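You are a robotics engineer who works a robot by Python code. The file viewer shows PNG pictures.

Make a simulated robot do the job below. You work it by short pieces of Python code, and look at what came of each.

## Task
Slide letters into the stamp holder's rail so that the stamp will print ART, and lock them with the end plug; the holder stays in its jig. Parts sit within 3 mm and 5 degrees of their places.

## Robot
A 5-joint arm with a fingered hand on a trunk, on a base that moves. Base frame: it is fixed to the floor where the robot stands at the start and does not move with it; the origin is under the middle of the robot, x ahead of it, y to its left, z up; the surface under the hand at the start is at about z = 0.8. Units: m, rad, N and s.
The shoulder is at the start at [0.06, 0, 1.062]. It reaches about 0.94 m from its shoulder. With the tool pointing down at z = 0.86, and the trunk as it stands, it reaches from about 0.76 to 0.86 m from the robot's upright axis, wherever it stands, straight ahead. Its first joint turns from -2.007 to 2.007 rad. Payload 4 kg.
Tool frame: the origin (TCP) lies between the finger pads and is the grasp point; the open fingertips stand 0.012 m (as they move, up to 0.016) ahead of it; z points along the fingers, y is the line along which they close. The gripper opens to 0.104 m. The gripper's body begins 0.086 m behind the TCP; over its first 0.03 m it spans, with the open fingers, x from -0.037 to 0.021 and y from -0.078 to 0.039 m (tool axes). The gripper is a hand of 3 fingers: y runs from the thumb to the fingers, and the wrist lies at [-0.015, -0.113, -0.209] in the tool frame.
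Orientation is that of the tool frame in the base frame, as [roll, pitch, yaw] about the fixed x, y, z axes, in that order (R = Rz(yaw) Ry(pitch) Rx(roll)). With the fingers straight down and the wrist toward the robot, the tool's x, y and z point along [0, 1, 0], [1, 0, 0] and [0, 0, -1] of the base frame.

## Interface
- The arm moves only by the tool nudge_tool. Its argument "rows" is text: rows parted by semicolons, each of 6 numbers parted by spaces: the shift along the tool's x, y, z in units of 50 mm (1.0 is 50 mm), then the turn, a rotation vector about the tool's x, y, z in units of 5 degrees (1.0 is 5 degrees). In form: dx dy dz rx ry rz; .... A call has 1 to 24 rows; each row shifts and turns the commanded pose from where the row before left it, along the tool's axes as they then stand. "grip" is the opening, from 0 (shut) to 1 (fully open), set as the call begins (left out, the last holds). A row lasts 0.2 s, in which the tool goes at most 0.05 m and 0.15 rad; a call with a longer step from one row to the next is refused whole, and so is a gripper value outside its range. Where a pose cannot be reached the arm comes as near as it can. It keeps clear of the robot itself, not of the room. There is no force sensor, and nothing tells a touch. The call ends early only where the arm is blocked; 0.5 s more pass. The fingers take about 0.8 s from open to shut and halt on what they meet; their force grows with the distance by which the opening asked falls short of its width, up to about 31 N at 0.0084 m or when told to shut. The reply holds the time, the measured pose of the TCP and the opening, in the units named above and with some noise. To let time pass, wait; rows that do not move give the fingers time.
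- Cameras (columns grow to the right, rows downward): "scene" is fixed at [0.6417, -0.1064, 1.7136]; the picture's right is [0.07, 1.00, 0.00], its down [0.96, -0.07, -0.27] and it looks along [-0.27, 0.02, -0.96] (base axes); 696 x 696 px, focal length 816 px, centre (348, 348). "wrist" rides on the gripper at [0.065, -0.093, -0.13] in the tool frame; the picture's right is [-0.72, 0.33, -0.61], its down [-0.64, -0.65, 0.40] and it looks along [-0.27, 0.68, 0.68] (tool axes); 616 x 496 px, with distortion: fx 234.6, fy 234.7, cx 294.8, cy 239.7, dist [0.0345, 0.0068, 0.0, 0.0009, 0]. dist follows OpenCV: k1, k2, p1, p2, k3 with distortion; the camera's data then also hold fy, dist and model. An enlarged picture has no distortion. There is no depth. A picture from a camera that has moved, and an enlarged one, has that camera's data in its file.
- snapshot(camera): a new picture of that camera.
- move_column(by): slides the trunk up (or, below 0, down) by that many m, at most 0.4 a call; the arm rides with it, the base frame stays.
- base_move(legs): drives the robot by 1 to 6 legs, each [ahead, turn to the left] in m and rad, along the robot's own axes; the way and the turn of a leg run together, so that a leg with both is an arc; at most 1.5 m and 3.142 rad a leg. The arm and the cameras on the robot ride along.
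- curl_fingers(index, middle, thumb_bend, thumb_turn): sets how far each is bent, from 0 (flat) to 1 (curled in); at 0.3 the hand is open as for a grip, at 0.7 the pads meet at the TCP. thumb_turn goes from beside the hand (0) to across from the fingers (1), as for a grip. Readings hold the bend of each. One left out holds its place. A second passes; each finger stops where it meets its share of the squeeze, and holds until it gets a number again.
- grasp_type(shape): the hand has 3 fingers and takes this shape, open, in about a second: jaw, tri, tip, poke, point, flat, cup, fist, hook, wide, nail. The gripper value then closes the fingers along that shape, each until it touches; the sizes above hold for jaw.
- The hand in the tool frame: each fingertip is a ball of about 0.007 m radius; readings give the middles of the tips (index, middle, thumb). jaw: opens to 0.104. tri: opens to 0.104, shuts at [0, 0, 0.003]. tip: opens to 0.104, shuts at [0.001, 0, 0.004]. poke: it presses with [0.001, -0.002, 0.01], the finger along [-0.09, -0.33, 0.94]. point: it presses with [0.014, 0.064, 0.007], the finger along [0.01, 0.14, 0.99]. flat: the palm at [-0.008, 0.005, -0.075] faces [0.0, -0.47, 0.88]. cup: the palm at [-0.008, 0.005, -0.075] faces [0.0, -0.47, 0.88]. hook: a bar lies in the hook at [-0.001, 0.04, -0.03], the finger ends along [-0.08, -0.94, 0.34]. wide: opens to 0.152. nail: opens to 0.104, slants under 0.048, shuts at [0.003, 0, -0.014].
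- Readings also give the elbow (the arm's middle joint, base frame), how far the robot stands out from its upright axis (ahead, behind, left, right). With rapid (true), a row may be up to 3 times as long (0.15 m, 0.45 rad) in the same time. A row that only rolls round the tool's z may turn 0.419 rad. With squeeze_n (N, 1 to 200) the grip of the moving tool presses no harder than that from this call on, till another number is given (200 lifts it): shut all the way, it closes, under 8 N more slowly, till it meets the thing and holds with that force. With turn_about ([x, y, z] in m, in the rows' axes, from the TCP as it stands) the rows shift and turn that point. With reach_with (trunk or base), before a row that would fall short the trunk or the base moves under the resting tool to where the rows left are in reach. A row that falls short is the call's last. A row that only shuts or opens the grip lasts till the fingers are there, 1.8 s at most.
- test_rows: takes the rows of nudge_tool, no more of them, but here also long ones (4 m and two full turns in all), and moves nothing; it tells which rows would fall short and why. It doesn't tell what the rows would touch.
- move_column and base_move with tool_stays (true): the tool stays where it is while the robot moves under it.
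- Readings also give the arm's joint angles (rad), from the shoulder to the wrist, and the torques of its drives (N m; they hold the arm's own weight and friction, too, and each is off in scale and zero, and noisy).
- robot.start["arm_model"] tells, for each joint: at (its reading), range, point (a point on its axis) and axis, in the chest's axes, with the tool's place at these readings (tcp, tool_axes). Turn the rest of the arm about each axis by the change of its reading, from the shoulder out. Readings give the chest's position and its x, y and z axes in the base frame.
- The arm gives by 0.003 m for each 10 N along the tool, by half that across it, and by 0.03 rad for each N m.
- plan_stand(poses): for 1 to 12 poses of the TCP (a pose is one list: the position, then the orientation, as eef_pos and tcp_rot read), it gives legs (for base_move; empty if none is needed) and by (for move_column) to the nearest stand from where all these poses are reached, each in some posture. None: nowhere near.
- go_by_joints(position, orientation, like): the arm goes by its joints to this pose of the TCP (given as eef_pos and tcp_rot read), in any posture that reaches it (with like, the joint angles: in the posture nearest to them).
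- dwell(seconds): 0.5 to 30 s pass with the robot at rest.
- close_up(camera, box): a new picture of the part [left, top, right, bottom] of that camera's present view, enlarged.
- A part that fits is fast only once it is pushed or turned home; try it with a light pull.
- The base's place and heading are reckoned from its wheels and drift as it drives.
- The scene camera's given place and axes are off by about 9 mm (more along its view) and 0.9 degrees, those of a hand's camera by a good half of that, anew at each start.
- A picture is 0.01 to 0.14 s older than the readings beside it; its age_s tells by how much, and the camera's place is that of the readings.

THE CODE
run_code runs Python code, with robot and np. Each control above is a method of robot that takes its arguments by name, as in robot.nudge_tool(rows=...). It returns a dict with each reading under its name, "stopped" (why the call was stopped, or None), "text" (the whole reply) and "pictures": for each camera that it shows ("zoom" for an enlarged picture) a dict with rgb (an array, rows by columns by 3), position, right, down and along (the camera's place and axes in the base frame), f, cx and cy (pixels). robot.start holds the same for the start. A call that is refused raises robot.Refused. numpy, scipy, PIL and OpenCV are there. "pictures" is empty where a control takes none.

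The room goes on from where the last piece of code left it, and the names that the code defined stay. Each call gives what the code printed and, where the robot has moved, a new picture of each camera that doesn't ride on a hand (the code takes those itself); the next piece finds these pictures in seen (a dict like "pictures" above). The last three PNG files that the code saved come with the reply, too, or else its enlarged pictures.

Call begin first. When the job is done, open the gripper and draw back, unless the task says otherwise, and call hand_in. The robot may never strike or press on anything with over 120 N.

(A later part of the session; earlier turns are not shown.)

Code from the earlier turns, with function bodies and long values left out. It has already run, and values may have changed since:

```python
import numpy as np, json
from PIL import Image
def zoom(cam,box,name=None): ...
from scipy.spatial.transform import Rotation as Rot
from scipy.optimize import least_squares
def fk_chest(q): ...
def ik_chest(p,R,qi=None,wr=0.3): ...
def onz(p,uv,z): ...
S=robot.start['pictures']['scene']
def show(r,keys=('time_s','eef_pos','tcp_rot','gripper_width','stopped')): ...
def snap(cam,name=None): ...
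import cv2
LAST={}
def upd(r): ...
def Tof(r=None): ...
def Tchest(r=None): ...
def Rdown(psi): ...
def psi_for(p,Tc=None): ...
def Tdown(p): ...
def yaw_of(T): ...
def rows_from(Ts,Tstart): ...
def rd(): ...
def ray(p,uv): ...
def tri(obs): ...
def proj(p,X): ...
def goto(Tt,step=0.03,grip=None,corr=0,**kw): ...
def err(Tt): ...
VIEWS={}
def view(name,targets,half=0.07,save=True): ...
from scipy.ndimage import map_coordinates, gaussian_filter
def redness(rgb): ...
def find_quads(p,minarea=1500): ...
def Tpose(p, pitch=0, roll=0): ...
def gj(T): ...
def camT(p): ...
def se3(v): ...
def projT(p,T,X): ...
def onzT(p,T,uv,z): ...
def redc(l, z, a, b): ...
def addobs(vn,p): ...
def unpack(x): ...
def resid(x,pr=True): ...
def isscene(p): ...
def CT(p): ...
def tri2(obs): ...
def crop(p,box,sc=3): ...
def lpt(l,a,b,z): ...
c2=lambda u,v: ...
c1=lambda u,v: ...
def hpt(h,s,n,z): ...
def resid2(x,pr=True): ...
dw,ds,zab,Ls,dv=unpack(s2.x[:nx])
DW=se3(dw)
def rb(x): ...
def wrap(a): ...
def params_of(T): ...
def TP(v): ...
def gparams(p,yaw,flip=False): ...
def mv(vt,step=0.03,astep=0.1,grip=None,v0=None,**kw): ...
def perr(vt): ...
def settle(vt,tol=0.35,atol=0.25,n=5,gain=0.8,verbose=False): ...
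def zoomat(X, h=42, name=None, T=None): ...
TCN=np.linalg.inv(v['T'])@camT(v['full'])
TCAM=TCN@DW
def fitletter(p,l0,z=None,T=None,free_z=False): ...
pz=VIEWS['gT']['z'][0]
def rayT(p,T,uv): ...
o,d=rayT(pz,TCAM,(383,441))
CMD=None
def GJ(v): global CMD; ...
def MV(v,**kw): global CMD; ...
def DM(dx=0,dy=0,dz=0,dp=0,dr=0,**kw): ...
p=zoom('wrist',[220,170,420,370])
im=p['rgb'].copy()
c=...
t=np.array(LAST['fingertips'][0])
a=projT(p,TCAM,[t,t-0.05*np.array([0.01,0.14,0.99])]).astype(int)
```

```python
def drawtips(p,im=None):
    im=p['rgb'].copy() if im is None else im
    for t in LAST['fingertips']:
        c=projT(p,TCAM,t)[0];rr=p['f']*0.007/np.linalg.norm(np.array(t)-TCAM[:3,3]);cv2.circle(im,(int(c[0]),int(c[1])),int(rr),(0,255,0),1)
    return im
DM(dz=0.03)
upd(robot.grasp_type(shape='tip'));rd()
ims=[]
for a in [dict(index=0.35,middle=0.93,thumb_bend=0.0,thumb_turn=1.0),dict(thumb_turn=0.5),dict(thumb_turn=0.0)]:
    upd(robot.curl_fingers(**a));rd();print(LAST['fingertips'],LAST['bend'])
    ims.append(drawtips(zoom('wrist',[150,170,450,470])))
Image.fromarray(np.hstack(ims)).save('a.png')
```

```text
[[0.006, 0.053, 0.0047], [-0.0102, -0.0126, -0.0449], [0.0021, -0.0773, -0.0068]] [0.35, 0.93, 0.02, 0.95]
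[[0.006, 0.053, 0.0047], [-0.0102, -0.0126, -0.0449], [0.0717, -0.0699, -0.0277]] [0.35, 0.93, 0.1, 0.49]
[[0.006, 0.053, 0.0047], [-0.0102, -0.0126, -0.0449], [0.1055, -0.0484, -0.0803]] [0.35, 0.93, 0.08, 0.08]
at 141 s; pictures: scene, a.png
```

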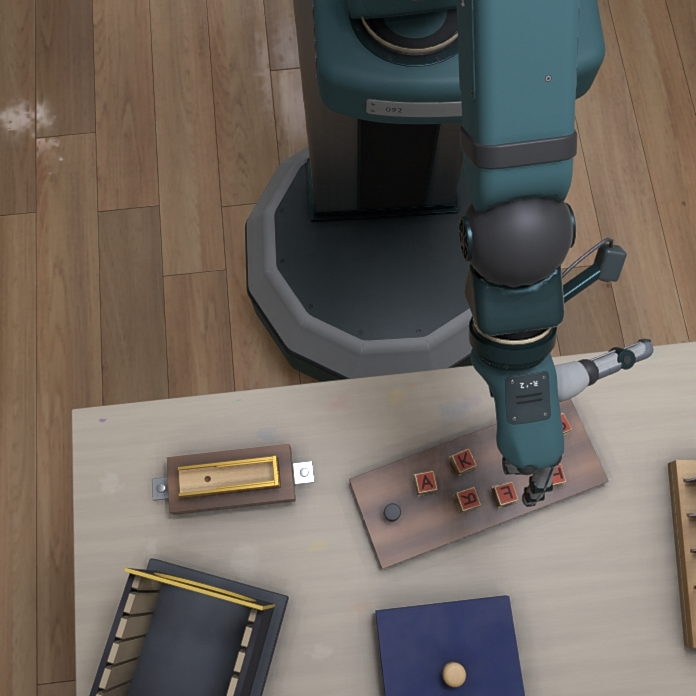

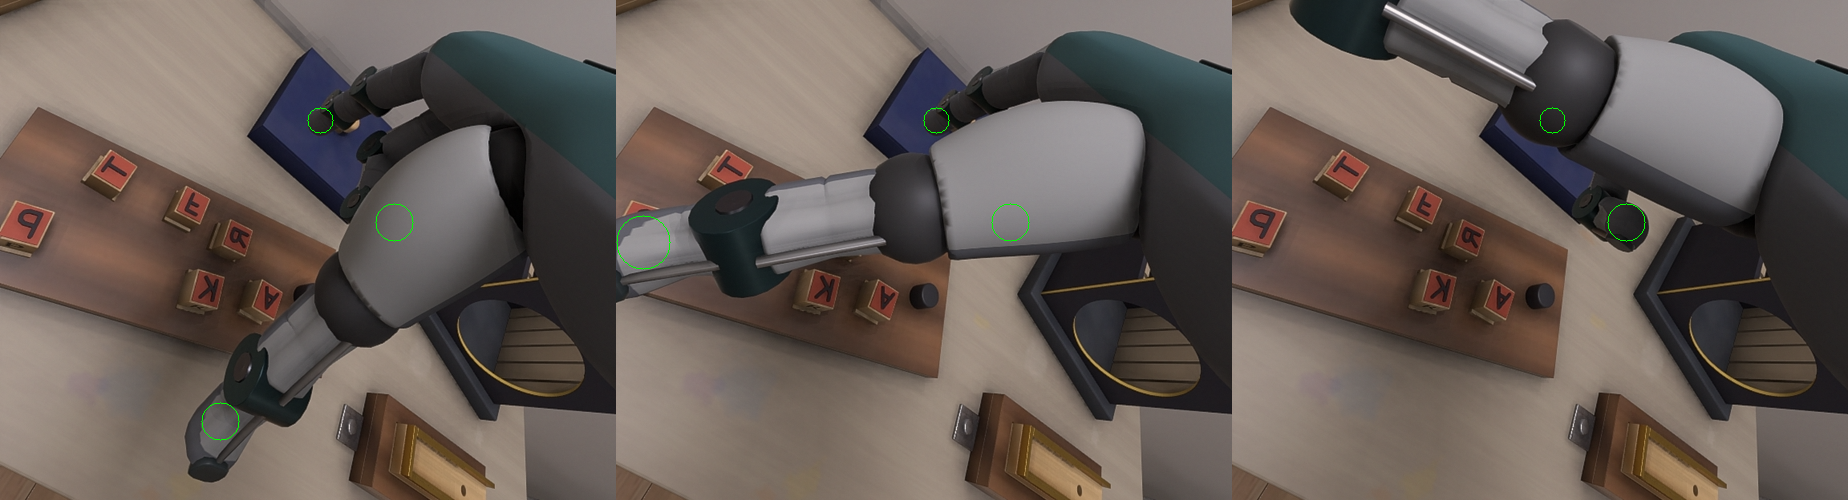

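```python
upd(robot.curl_fingers(thumb_turn=1.0));rd();print(LAST['fingertips'])
def tipparams(P,f,pitch=0.08,roll=0):
    p=np.array(P,float)
    for i in range(8): T=Tpose(p,pitch,roll);p=np.array(P)-T[:3,:3]@f
    return np.r_[p,pitch,roll]
FT=np.array([0.006,0.053,0.0045])
def tipnow(): return (TP(CMD)@np.r_[FT,1])[:3]
uR=np.array([np.cos(np.radians(14)),np.sin(np.radians(14)),0]);wR=np.array([-uR[1],uR[0],0]);cR=np.r_[Ls['R'][:2],0]
P0=cR-uR*0.0192+wR*0.001
GJ(tipparams(P0+[0,0,0.90],FT));MV(tipparams(P0+[0,0,0.847],FT),step=0.015);print(perr(CMD))
def CW(): return TP(CMD)@TCAM
p=zoomat(P0+[0,0,0.835],T=TP(CMD));Image.fromarray(drawtips(p)).save('a.png')
for k in 'KR':
    f=fitletter(p,Ls[k],T=CW());print(k,f and (np.round((f[0][:2]-Ls[k][:2])*1000,2),np.degrees(f[0][2]),f[1]))
zoom('scene',[410,430,526,546],'b.png')
```

```text
[[0.006, 0.053, 0.0047], [-0.0102, -0.0126, -0.0449], [0.0387, -0.0786, -0.0127]]
[ 0.56 -0.77  0.48 -0.08 -0.2 ]
K (array([-2.25,  0.89]), np.float64(19.574756127723724), np.float64(0.6148383342306247))
R None
at 145 s; pictures: scene, a.png, b.png
```

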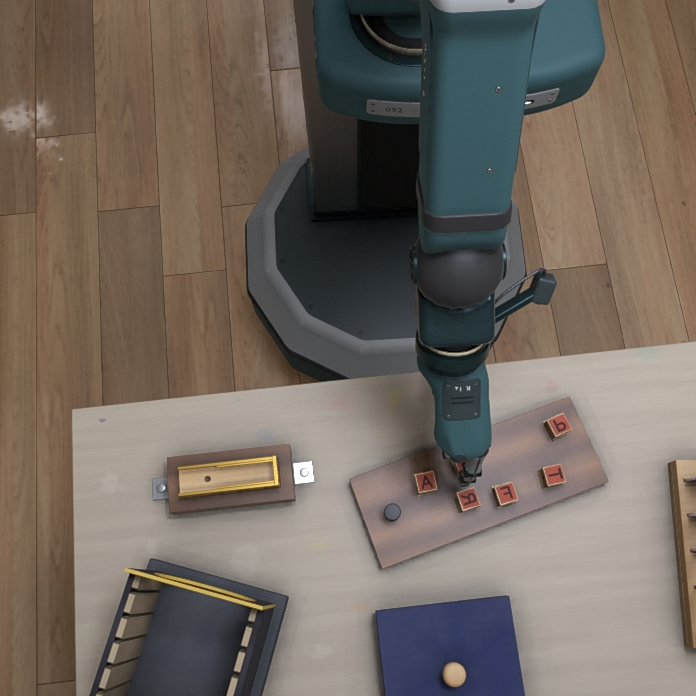

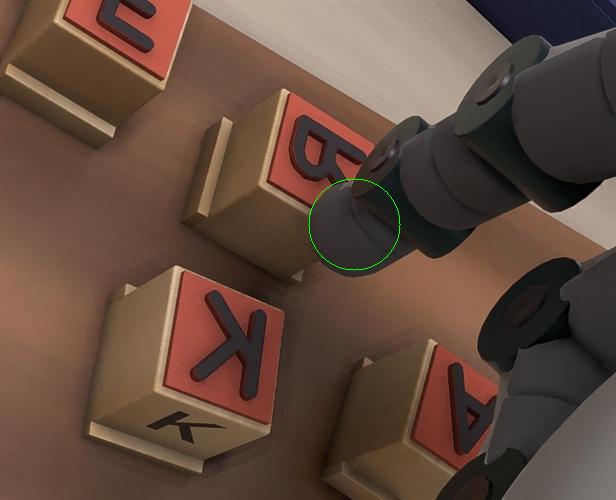

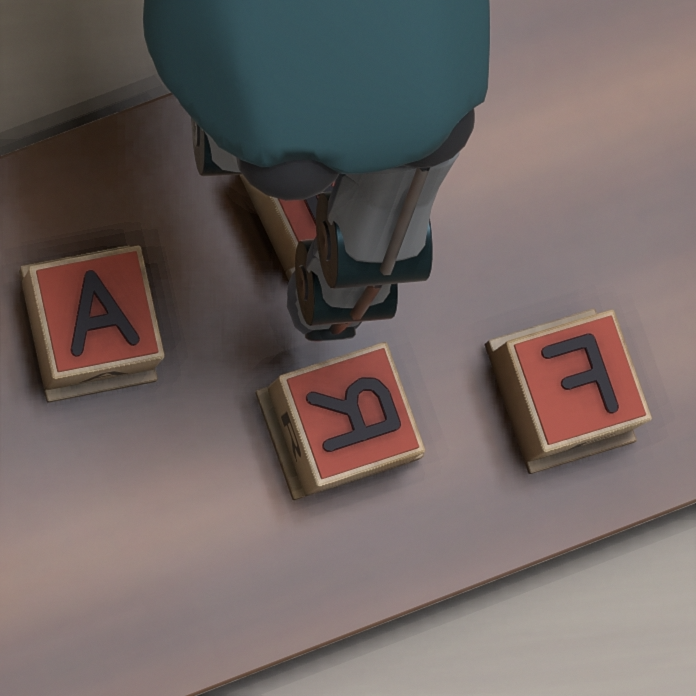

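```python
def Lmat(l,z=None):
    # block frame: origin at the middle of the red face, x to the glyph's top, z up
    T=np.eye(4);T[:3,:3]=Rot.from_euler('z',l[2]).as_matrix();T[:3,3]=[l[0],l[1],zab[0] if z is None else z];return T
BH=0.0208
def box_edges(x0,x1,y0,y1,z0,z1):
    C=[(x0,y0),(x1,y0),(x1,y1),(x0,y1)];E=[]
    for i in range(4):
        a,b=C[i],C[(i+1)%4];E+=[((*a,z0),(*b,z0)),((*a,z1),(*b,z1)),((*a,z0),(*a,z1))]
    return E
BE=np.array(box_edges(-.009,.009,-.009,.009,0,0)+box_edges(-.01,.01,-.01,.01,-BH,-0.0008)+box_edges(.01,.012,-.01,.01,-BH,-BH+.005)+box_edges(-.012,-.01,-.01,.01,-BH,-BH+.002))
def drawE(im,p,T,M,E,col=(0,255,0),sc=1):
    for a,b in E:
        q=projT(p,T,np.array([a,b])@M[:3,:3].T+M[:3,3])*sc-0.5
        cv2.line(im,tuple(map(int,q[0]*16)),tuple(map(int,q[1]*16)),col,1,cv2.LINE_AA,4)
def up2(p): return cv2.resize(p['rgb'],None,fx=2,fy=2,interpolation=cv2.INTER_CUBIC)
im=up2(p)
for k in 'KRA': drawE(im,p,CW(),Lmat(Ls[k]),BE,sc=2)
Image.fromarray(im).save('a.png')
ps=zoom('scene',[410,430,526,546]);im=ps['rgb'].copy();c=projT(ps,CT(ps),tipnow())[0];cv2.circle(im,(int(c[0]),int(c[1])),int(ps['f']*0.007/np.linalg.norm(tipnow()-CT(ps)[:3,3])),(0,255,0),1);Image.fromarray(im).save('b.png')
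print(LAST['fingertips'],LAST['chest position'],LAST['robot x, y, heading'], fk_chest(np.array(LAST['joint angles']))[:3,3]+LAST['chest position']-CMD[:3])
```

```text
[[0.006, 0.053, 0.0047], [-0.0102, -0.0126, -0.0449], [0.0022, -0.0762, -0.0066]] [0.0004, -0.0008, 1.0617] [-0.0028, 0.0035, 0.001] [ 0.0007 -0.001   0.0001]
at 145 s; pictures: a.png, b.png
```

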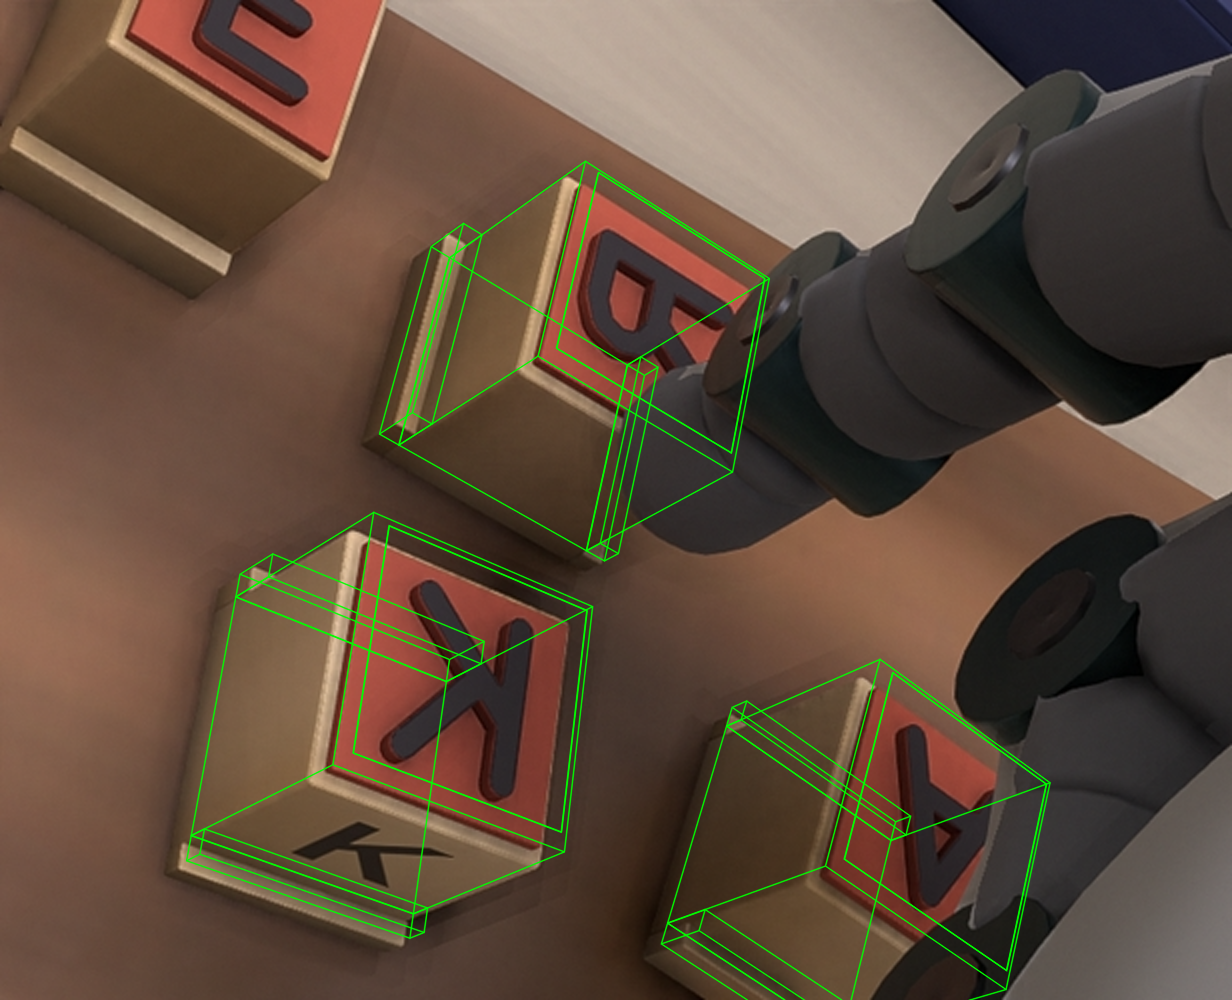

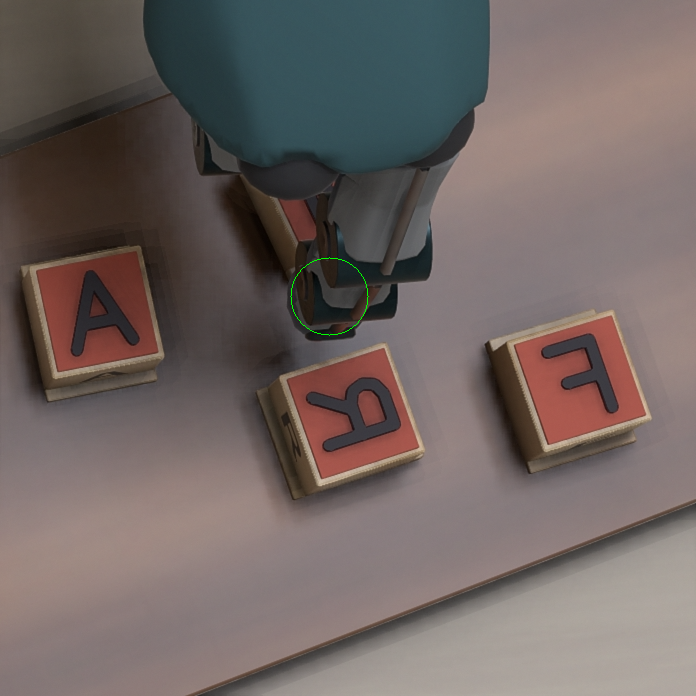

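```python
def scene_letters(keys,est=None,name=None):
    out={}
    for k in keys:
        l=(est or {}).get(k,Ls[k]);z=l[3] if len(l)>3 else zab[0]
        c=projT(S,CT(S),[l[0],l[1],z])[0];c=np.clip(c,58,696-58).astype(int)
        ps=zoom('scene',[int(c[0]-58),int(c[1]-58),int(c[0]+58),int(c[1]+58)],name)
        f=fitletter(ps,np.array(l[:3]),z=z);out[k]=f and f[0]
        print(k,f and (np.round(f[0][:2],4),round(float(np.degrees(f[0][2])),1),round(float(f[1]),2)))
    return out
P0=cR-uR*0.0199+wR*0.0017
MV(tipparams(P0+[0,0,0.836],FT),step=0.004);MV(tipparams(P0+[0,0,0.8245],FT),step=0.003);print(perr(CMD),LAST['fingertips'][0])
p=zoomat(P0+[0,0,0.83],T=TP(CMD),name='a.png');scene_letters('R')
MV(tipparams(P0+uR*0.009+[0,0,0.8245],FT),step=0.002);print(perr(CMD),LAST['fingertips'][0]);scene_letters('R',name='b.png')
```

```text
[ 0.61  0.76 -0.02 -0.08  0.09] [0.006, 0.053, 0.0047]
R (array([0.5662, 0.0234]), 104.1, 0.16)
[-0.85  0.22 -0.92  0.03  0.16] [0.006, 0.053, 0.0047]
R None
at 149 s; pictures: scene, a.png, b.png
```

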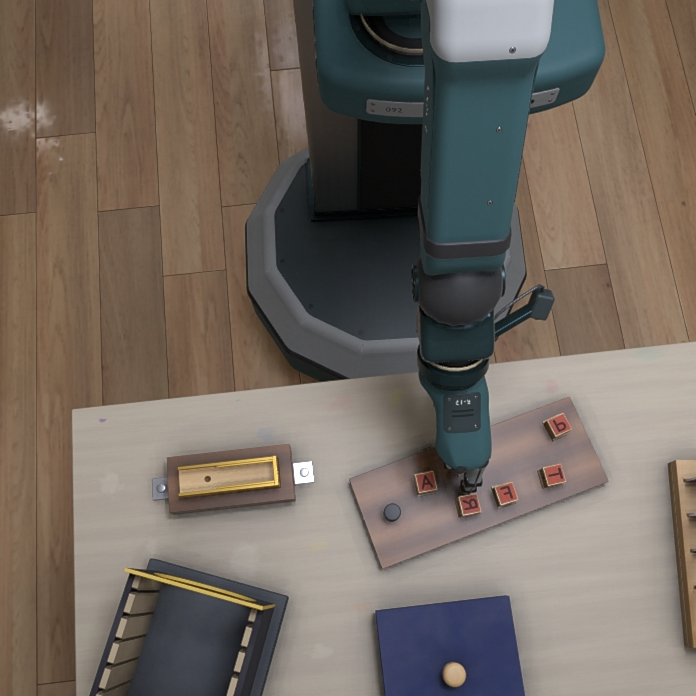

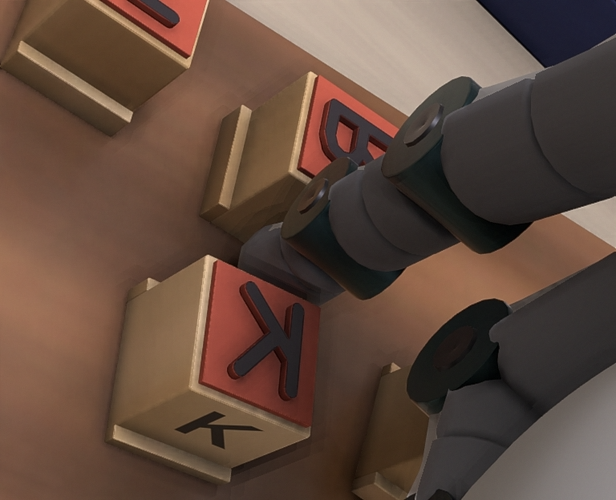

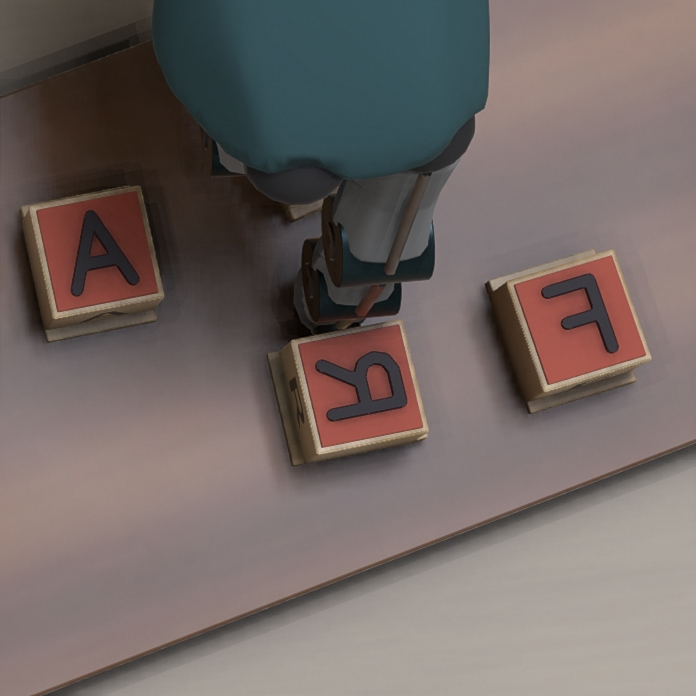

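```python
P1=P0+uR*0.009+np.array([0.007,0.0003,0])
MV(tipparams(P1+[0,0,0.8245],FT),step=0.002)
DM(dx=-0.004,step=0.002);DM(dz=0.06,step=0.015)
upd(robot.grasp_type(shape='tri'))
GJ(gparams([0.5,-0.15,0.98],psi_for([0.5,-0.15])))
cur=scene_letters('RKAFTP')
zoom('scene',[410,420,550,560],'a.png');
```

```text
R (array([0.5788, 0.025 ]), 93.1, 0.17)
K (array([0.526 , 0.0229]), 19.9, 0.13)
A (array([ 0.5459, -0.0193]), 187.3, 0.13)
F (array([0.5629, 0.0633]), 193.0, 0.24)
T (array([0.5468, 0.1159]), 98.8, 0.13)
P (array([0.4942, 0.1282]), 20.9, 0.11)
at 155 s; pictures: scene, a.png
```

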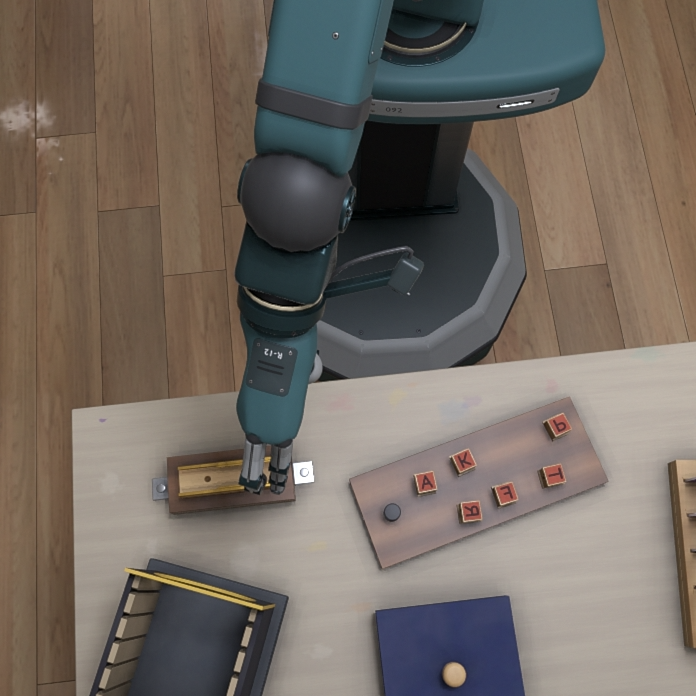

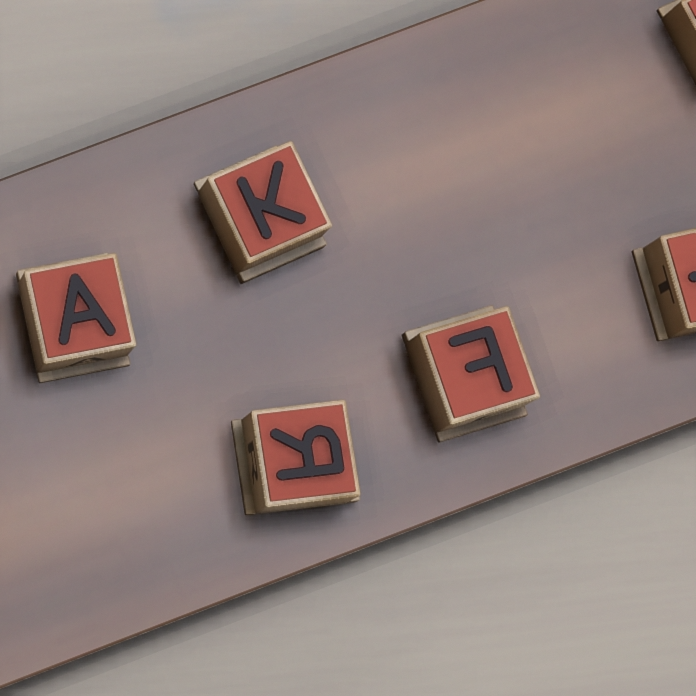

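```python
def pnp(p,M0,T=None):
    # 6-dof pose of the red face in the frame in which T (the camera) is given
    T=TCAM if T is None else T;C=np.array([[1,1,0],[-1,1,0],[-1,-1,0],[1,-1,0]])*0.00898
    pr=lambda M:projT(p,T,C@M[:3,:3].T+M[:3,3]);q0_=pr(M0);best=None
    for Q in find_quads(p):
        d=np.linalg.norm(Q.mean(0)-q0_.mean(0))
        if best is None or d<best[0]: best=(d,Q)
    if best is None or best[0]>90: return None
    Q=best[1];Q=np.roll(Q,min(range(4),key=lambda s:np.linalg.norm(np.roll(Q-Q.mean(0),s,0)-(q0_-q0_.mean(0)))),0)
    s=least_squares(lambda x:(pr(M0@se3(x))-Q).ravel(),np.zeros(6),x_scale=1e-3)
    return M0@se3(s.x),np.sqrt(np.mean(s.fun**2))
def desc(M): return np.round(M[:3,3]*1000,2),np.round(Rot.from_matrix(M[:3,:3]).as_euler('xyz',degrees=True),2)
lT=cur['T'];vt=gparams([lT[0],lT[1],0.852],lT[2]-np.pi/2)
GJ(np.r_[vt[:2],0.92,vt[3:]]);MV(vt,grip=0.33,step=0.02);print(perr(CMD),LAST['fingertips'])
p=zoomat([lT[0],lT[1],0.83],T=TP(CMD));im=up2(p);drawE(im,p,CW(),Lmat(lT),BE,sc=2);Image.fromarray(im).save('a.png')
f=pnp(p,Lmat(lT),CW());print(f and (desc(f[0]),f[1]),lT)
```

```text
[-0.12 -0.67 -0.2  -0.14 -0.16] [[0.0078, 0.0249, 0.0038], [-0.0088, 0.0252, 0.0041], [0.0003, -0.0282, 0.0025]]
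((array([543.79, 117.08, 835.91]), array([ 0.66,  0.17, 98.56])), np.float64(0.16656509193057104)) [0.5468 0.1159 1.724 ]
at 160 s; pictures: scene, a.png
```

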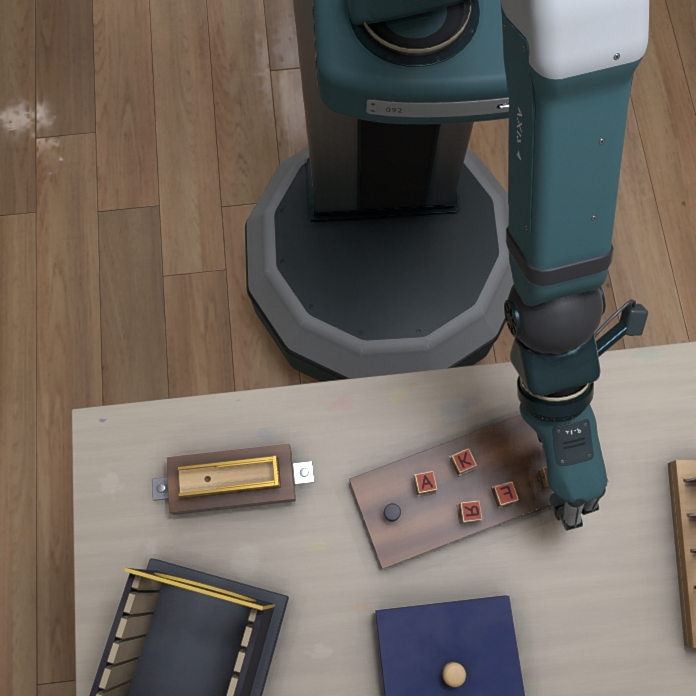

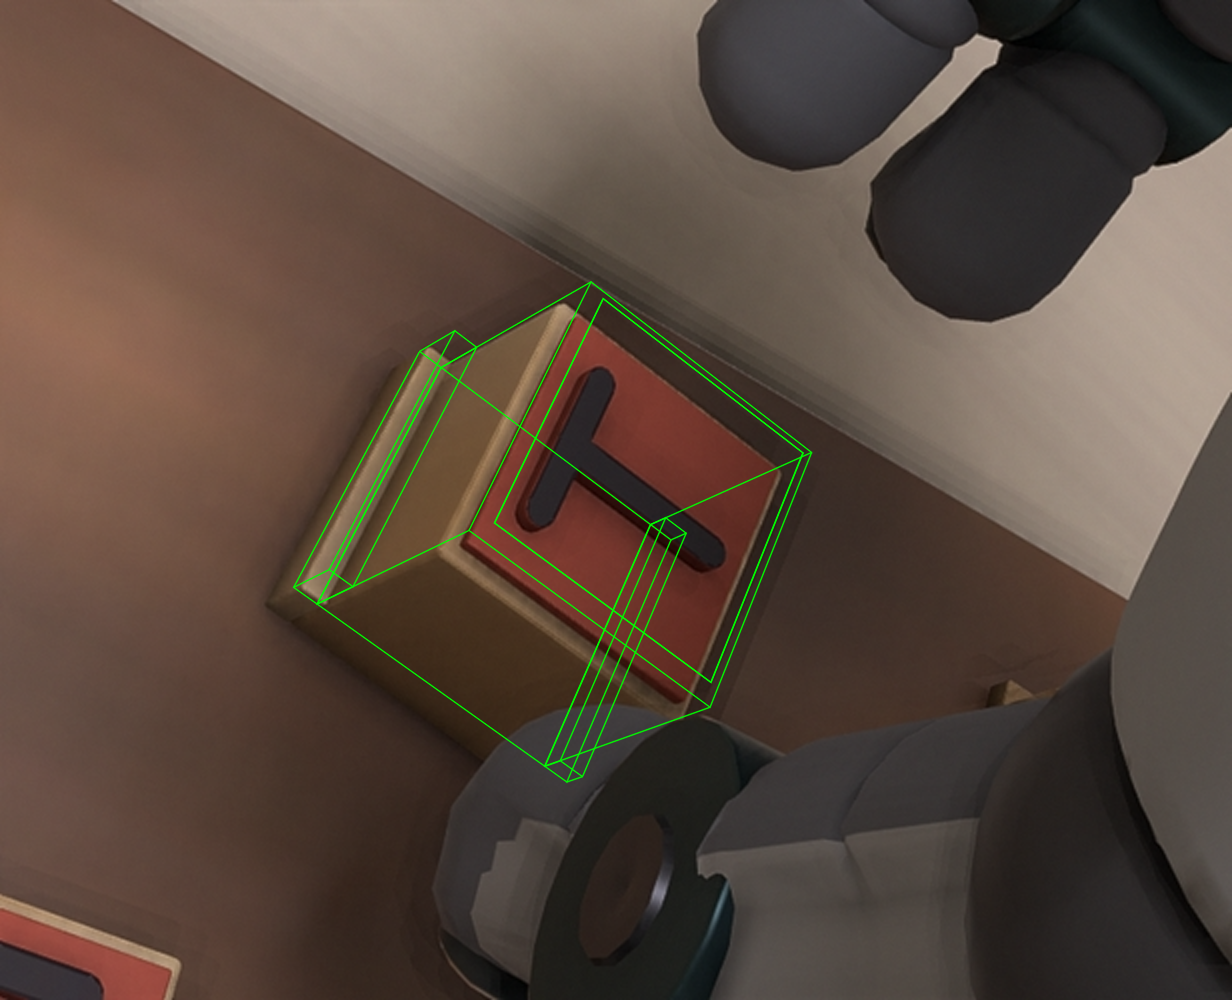

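```python
Ms=[]
for n,v in VIEWS.items():
    M=np.linalg.inv(v['T'])@camT(v['full']);Ms.append(M)
    print(n,np.round(M[:3,3]*1000,2),np.round(Rot.from_matrix(TCN[:3,:3].T@M[:3,:3]).as_rotvec()*1000,1),np.round((camT(v['full'])[:3,3]-camT(v['z'][0])[:3,3])*1000,1))
print(desc(np.linalg.inv(Tof())@camT(p)),desc(np.linalg.inv(TP(CMD))@camT(p)),desc(TCN))
```

```text
h1 [  65.12  -94.74 -129.95] [-1.1  1.8 -2. ] [0. 0. 0.]
h2 [  64.58  -94.88 -129.94] [-1.2 -0.5 -0.5] [0. 0. 0.]
h3 [  64.93  -94.14 -130.12] [-0.5 -0.3  0.9] [0. 0. 0.]
p1 [  64.92  -93.72 -129.21] [-0.4  3.  -0.5] [0. 0. 0.]
l1 [  64.36  -92.74 -128.61] [-1.9 -0.1 -1.6] [0. 0. 0.]
l2 [  64.22  -94.1  -130.44] [-1.8 -0.4  2.8] [0. 0. 0.]
l3 [  66.08  -95.59 -131.18] [-2.1  0.   2.2] [0. 0. 0.]
t1 [  65.42  -92.29 -130.5 ] [-4.1  0.4  2. ] [0. 0. 0.]
t2 [  66.38  -93.86 -130.25] [-0.9  0.3 -1.5] [0. 0. 0.]
t3 [  65.11  -93.13 -130.28] [-2.6 -0.2 -1.4] [0. 0. 0.]
t4 [  66.52  -94.07 -129.87] [-1.2  0.4 -1.2] [0. 0. 0.]
gT [  65.27  -95.15 -129.97] [0. 0. 0.] [0. 0. 0.]
(array([  64.88,  -93.4 , -130.51]), array([ 30.8,  37.9, 155.7])) (array([  64.4 ,  -94.02, -129.95]), array([ 30.91,  38.07, 155.69])) (array([  65.27,  -95.15, -129.97]), array([ 30.86,  37.81, 155.6 ]))
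at 160 s; pictures: none, as the robot has not moved
```

```python
TCN=np.eye(4);TCN[:3,:3]=Rot.from_matrix([M[:3,:3] for M in Ms]).mean().as_matrix();TCN[:3,3]=[0.065,-0.0935,-0.130];TCAM=TCN@DW
f=fitletter(p,lT,T=CW(),free_z=True);print(f,lT)
f2=fitletter(p,lT,T=CW());print(f2)
l=(f2[0]+f[0][:3])/2
vt=gparams([l[0],l[1],0.8315],l[2]-np.pi/2);MV(np.r_[vt[:2],0.85,vt[3:]]);MV(vt,step=0.005);print(perr(CMD))
def inhand(M0,name=None,h=42):
    p=zoomat([0,0,0.002],T=np.eye(4),h=h);f=pnp(p,M0)
    if name:
        im=up2(p)
        if f: drawE(im,p,TCAM,f[0],BE,sc=2)
        Image.fromarray(im).save(name)
    print('in hand',f and (desc(f[0]),round(float(f[1]),2)))
    return f and f[0]
M0=np.linalg.inv(TP(CMD))@Lmat(l);print('expected',desc(M0));inhand(M0,'a.png')
r=upd(robot.nudge_tool(rows='0 0 0 0 0 0',grip=0.0,squeeze_n=6));rd();print(LAST['gripper_width'],LAST['fingertips'])
MH=inhand(M0,'b.png')
```

```text
(array([0.5455, 0.1167, 1.7221, 0.8355]), np.float64(0.34993346172928197)) [0.5468 0.1159 1.724 ]
(array([0.5459, 0.1165, 1.7221]), np.float64(0.4351135981559028))
[-0.43 -0.2  -0.4  -0.08 -0.28]
expected (array([ 0.13,  0.  , -3.43]), array([180.  ,  -2.22,   0.  ]))
in hand ((array([-0.29, -0.18, -4.88]), array([-179.22,   -2.34,    0.37])), 0.13)
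0.0132 [[0.0082, 0.0143, 0.0043], [-0.009, 0.0135, 0.0038], [0.0004, -0.0166, 0.0028]]
in hand None
at 164 s; pictures: scene, a.png, b.png
```

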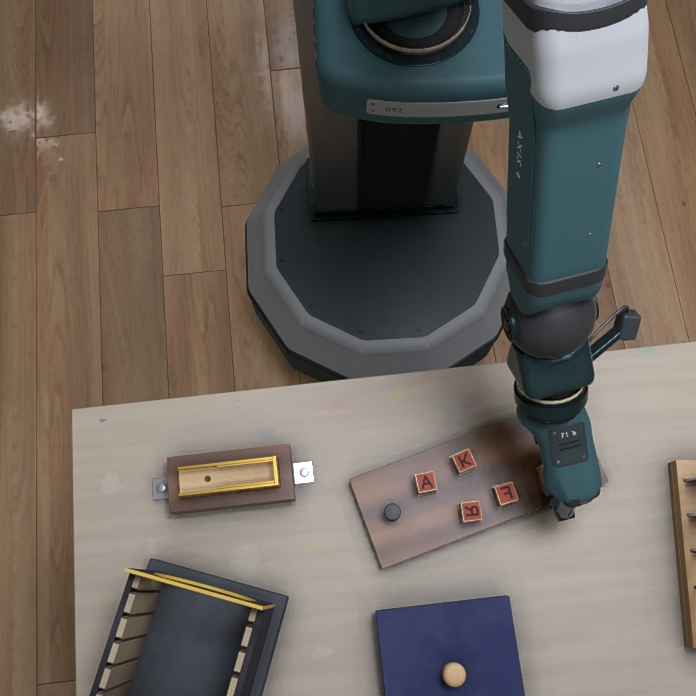

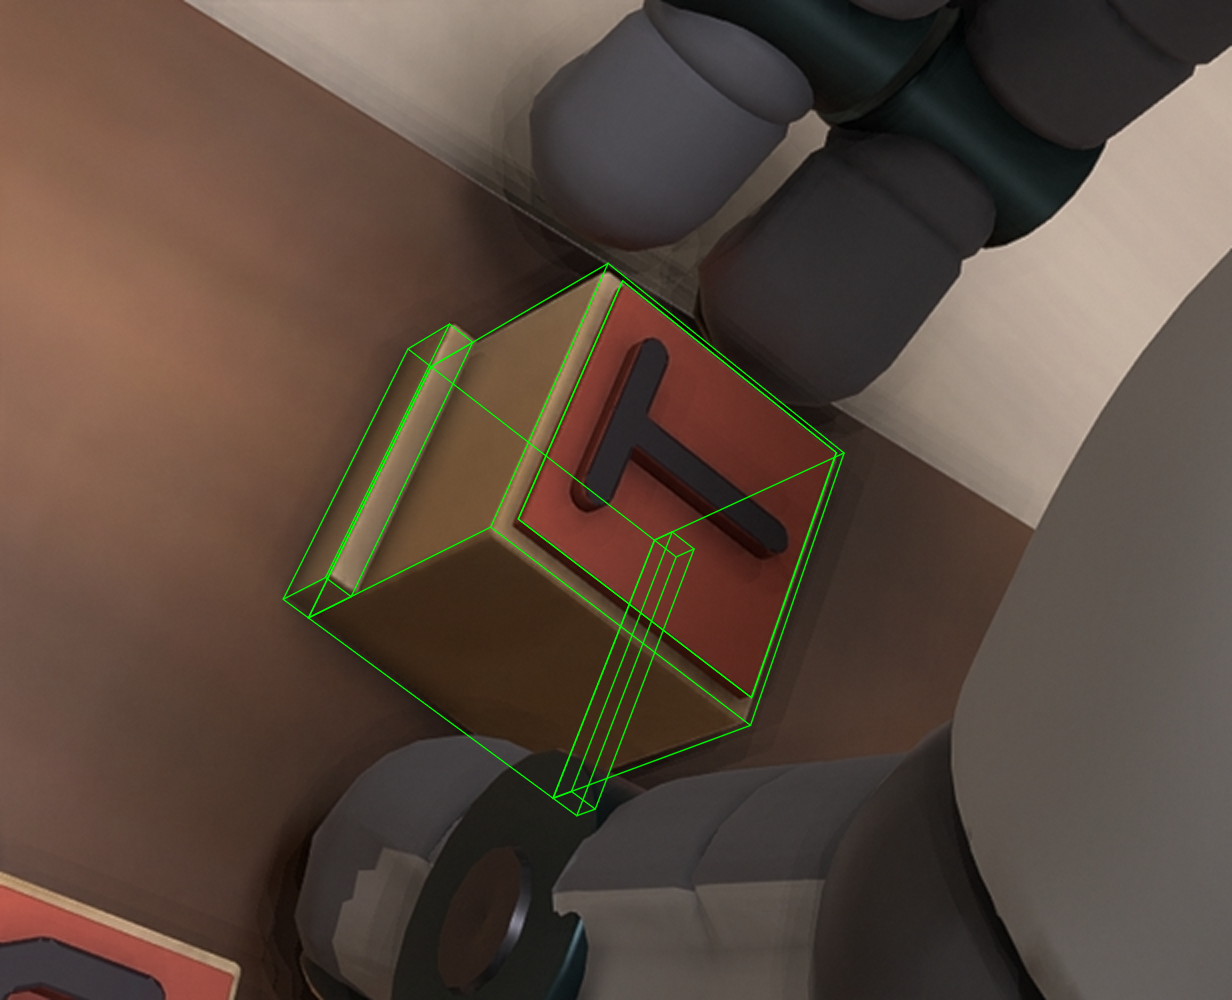

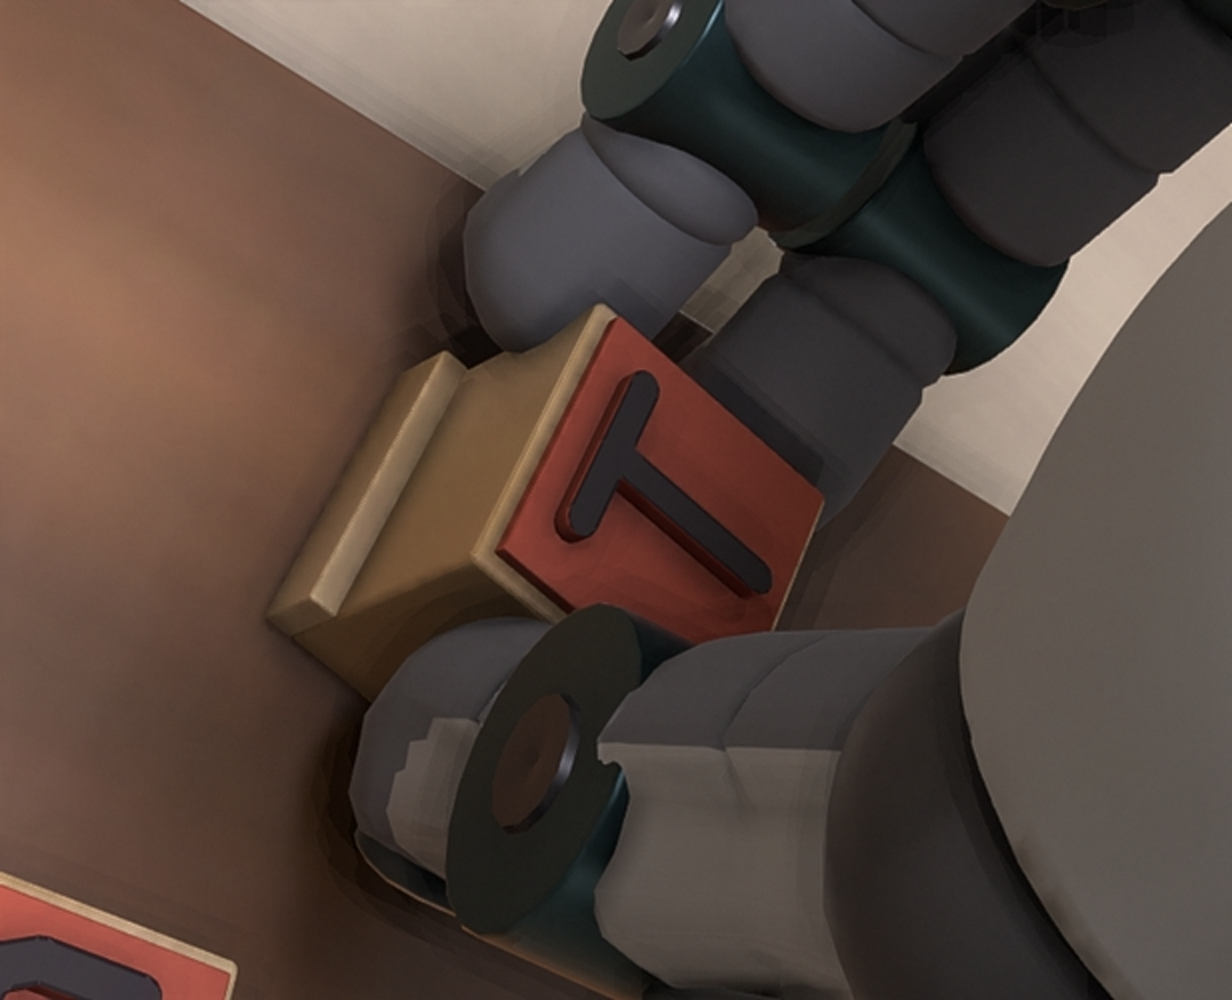

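```python
def sample_profile(img,q,n,ss):
    pts=q[None]+ss[:,None]*n[None]-0.5
    if img.ndim==2: return map_coordinates(img,[pts[:,1],pts[:,0]],order=1,mode='nearest')
    return np.stack([map_coordinates(img[...,c],[pts[:,1],pts[:,0]],order=1,mode='nearest') for c in range(3)],1)
def peak(g,ss,first=None,w=None):
    gg=g if w is None else g*w
    pk=[k for k in range(1,len(g)-1) if g[k]>=g[k-1] and g[k]>g[k+1]]
    if not pk: return None
    m=max(gg[k] for k in pk);k=[k for k in pk if gg[k]>=(first or 1)*m][0] if m>0 else pk[0]
    return ss[k]+(ss[1]-ss[0])*0.5*(g[k-1]-g[k+1])/(g[k-1]-2*g[k]+g[k+1]-1e-12),g[k]
def track_block(p,M0,T=None,ranges=(30,14,7,4,3),prior=None,dbg=None):
    T=TCAM if T is None else T;f=gaussian_filter(p['rgb'].astype(float),(0.7,0.7,0));sig=f[...,0]-f[...,1]
    rn=sig/(f[...,0]+f[...,1]+10);H,Wd=rn.shape;M=M0.copy();h=0.00898
    warm=(f[...,0]-f[...,2])/(f[...,0]+f[...,2]+10)
    grey=cv2.dilate(cv2.morphologyEx((warm<0.06).astype(np.uint8),cv2.MORPH_OPEN,np.ones((17,17),np.uint8)),np.ones((3,3),np.uint8))
    C=np.array([[h,h,0],[-h,h,0],[-h,-h,0],[h,-h,0]])
    for R_ in ranges:
        cam=(np.linalg.inv(M)@T)[:3,3];E=[(C[i],C[(i+1)%4],'r') for i in range(4)]
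        if R_<=7:
            sx,sy=np.sign(cam[:2]);zf=-BH+(0.005 if sx>0 else 0.002);b=0.00012
            E+=[(np.array([sx*(.01-b),sy*(.01-b),-0.002]),np.array([sx*(.01-b),sy*(.01-b),zf+0.001]),'w'),
                (np.array([sx*(.012-b),-.009,zf-b]),np.array([sx*(.012-b),.009,zf-b]),'w'),
                (np.array([sx*.01,-.009,zf]),np.array([sx*.01,.009,zf]),'w'),
                (np.array([sx*(.01-b),-sy*(.01-b),-0.002]),np.array([sx*(.01-b),-sy*(.01-b),zf+0.001]),'w'),
                (np.array([-sx*(.01-b),sy*(.01-b),-0.002]),np.array([-sx*(.01-b),sy*(.01-b),-BH+0.006]),'w')]
        X=[];Q=[];N=[];Wt=[];cen=projT(p,T,M[:3,3])[0];ss=np.arange(-R_,R_+.01,0.25)
        for a,b,kind in E:
            P=a+(b-a)*np.linspace(0.06,0.94,20 if kind=='r' else 12)[:,None];U=projT(p,T,P@M[:3,:3].T+M[:3,3])
            t=U[-1]-U[0];t/=np.linalg.norm(t);n=np.array([t[1],-t[0]]);n*=np.sign(n@(U.mean(0)-cen))
            for x,u in zip(P,U):
                if not(3<u[0]<Wd-3 and 3<u[1]<H-3): continue
                if kind=='r':
                    v=sample_profile(sig,u,n,ss);g=-np.gradient(v)*4
                    inside=sample_profile(rn,u,n,ss-3)>0.27
                    if R_>7: g=g*(sample_profile(warm,u,n,ss+2)>0.08)
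                    k=peak(g*inside,ss,first=0.5 if R_<=7 else None)
                    if k is None or k[1]<3: continue
                else:
                    if grey[int(u[1]-3*n[1]),int(u[0]-3*n[0])]: continue
                    v=sample_profile(f,u,n,ss);g=np.linalg.norm(np.gradient(v,axis=0),axis=1)*4;k=peak(g,ss)
                    if k is None or k[1]<3: continue
                X.append(x);Q.append(u+n*k[0]);N.append(n);Wt.append(1 if kind=='r' else 0.5)
        X,Q,N,Wt=map(np.array,(X,Q,N,Wt))
        if len(X)<20: return None
        def res(x):
            Mx=M@se3(x);r=((projT(p,T,X@Mx[:3,:3].T+Mx[:3,3])-Q)*N).sum(1)*Wt
            D=np.linalg.inv(M0)@Mx;pw=(1 if R_>7 else 0.1)
            return np.r_[r,pw*D[:3,3]/0.003,pw*Rot.from_matrix(D[:3,:3]).as_rotvec()/0.05]
        s=least_squares(res,np.zeros(6),x_scale=1e-3,loss='cauchy' if R_<=7 else 'soft_l1',f_scale=max(0.4,R_/10));M=M@se3(s.x)
    if dbg is not None:
        for q,r_ in zip(Q,s.fun): cv2.circle(dbg,(int(q[0]*2),int(q[1]*2)),2,(0,255,255) if abs(r_)<1 else (255,0,0),-1)
    r=s.fun[:-6];return M,float(np.median(np.abs(r))),int((np.abs(r)<1).sum())
def inhand(M0,name=None,h=42,p=None,quiet=False):
    p=zoomat([0,0,0.002],T=np.eye(4),h=h) if p is None else p;im=up2(p);f=track_block(p,M0,dbg=im)
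    if name:
        if f: drawE(im,p,TCAM,f[0],BE,sc=2)
        Image.fromarray(im).save(name)
    if not quiet: print('in hand',f and (desc(f[0]),round(f[1],2),f[2]))
    return f and f[0]
MH=inhand(M0,'a.png')
DM(dz=0.02,step=0.005);print(LAST['gripper_width'],LAST['fingertips'])
MH=inhand(MH,'b.png');print('world',desc(TP(CMD)@MH))
```

```text
in hand ((array([-1.42, -0.6 , -2.84]), array([-174.47,   -3.62,    4.89])), 0.32, 94)
0.0132 [[0.0082, 0.0143, 0.0043], [-0.009, 0.0135, 0.0038], [0.0004, -0.0166, 0.0028]]
in hand ((array([-0.53, -2.4 , -4.31]), array([-179.22,   -1.87,    3.16])), 0.23, 94)
world (array([543.46, 115.55, 855.78]), array([ 0.9 , -0.35, 95.5 ]))
at 166 s; pictures: scene, a.png, b.png
```

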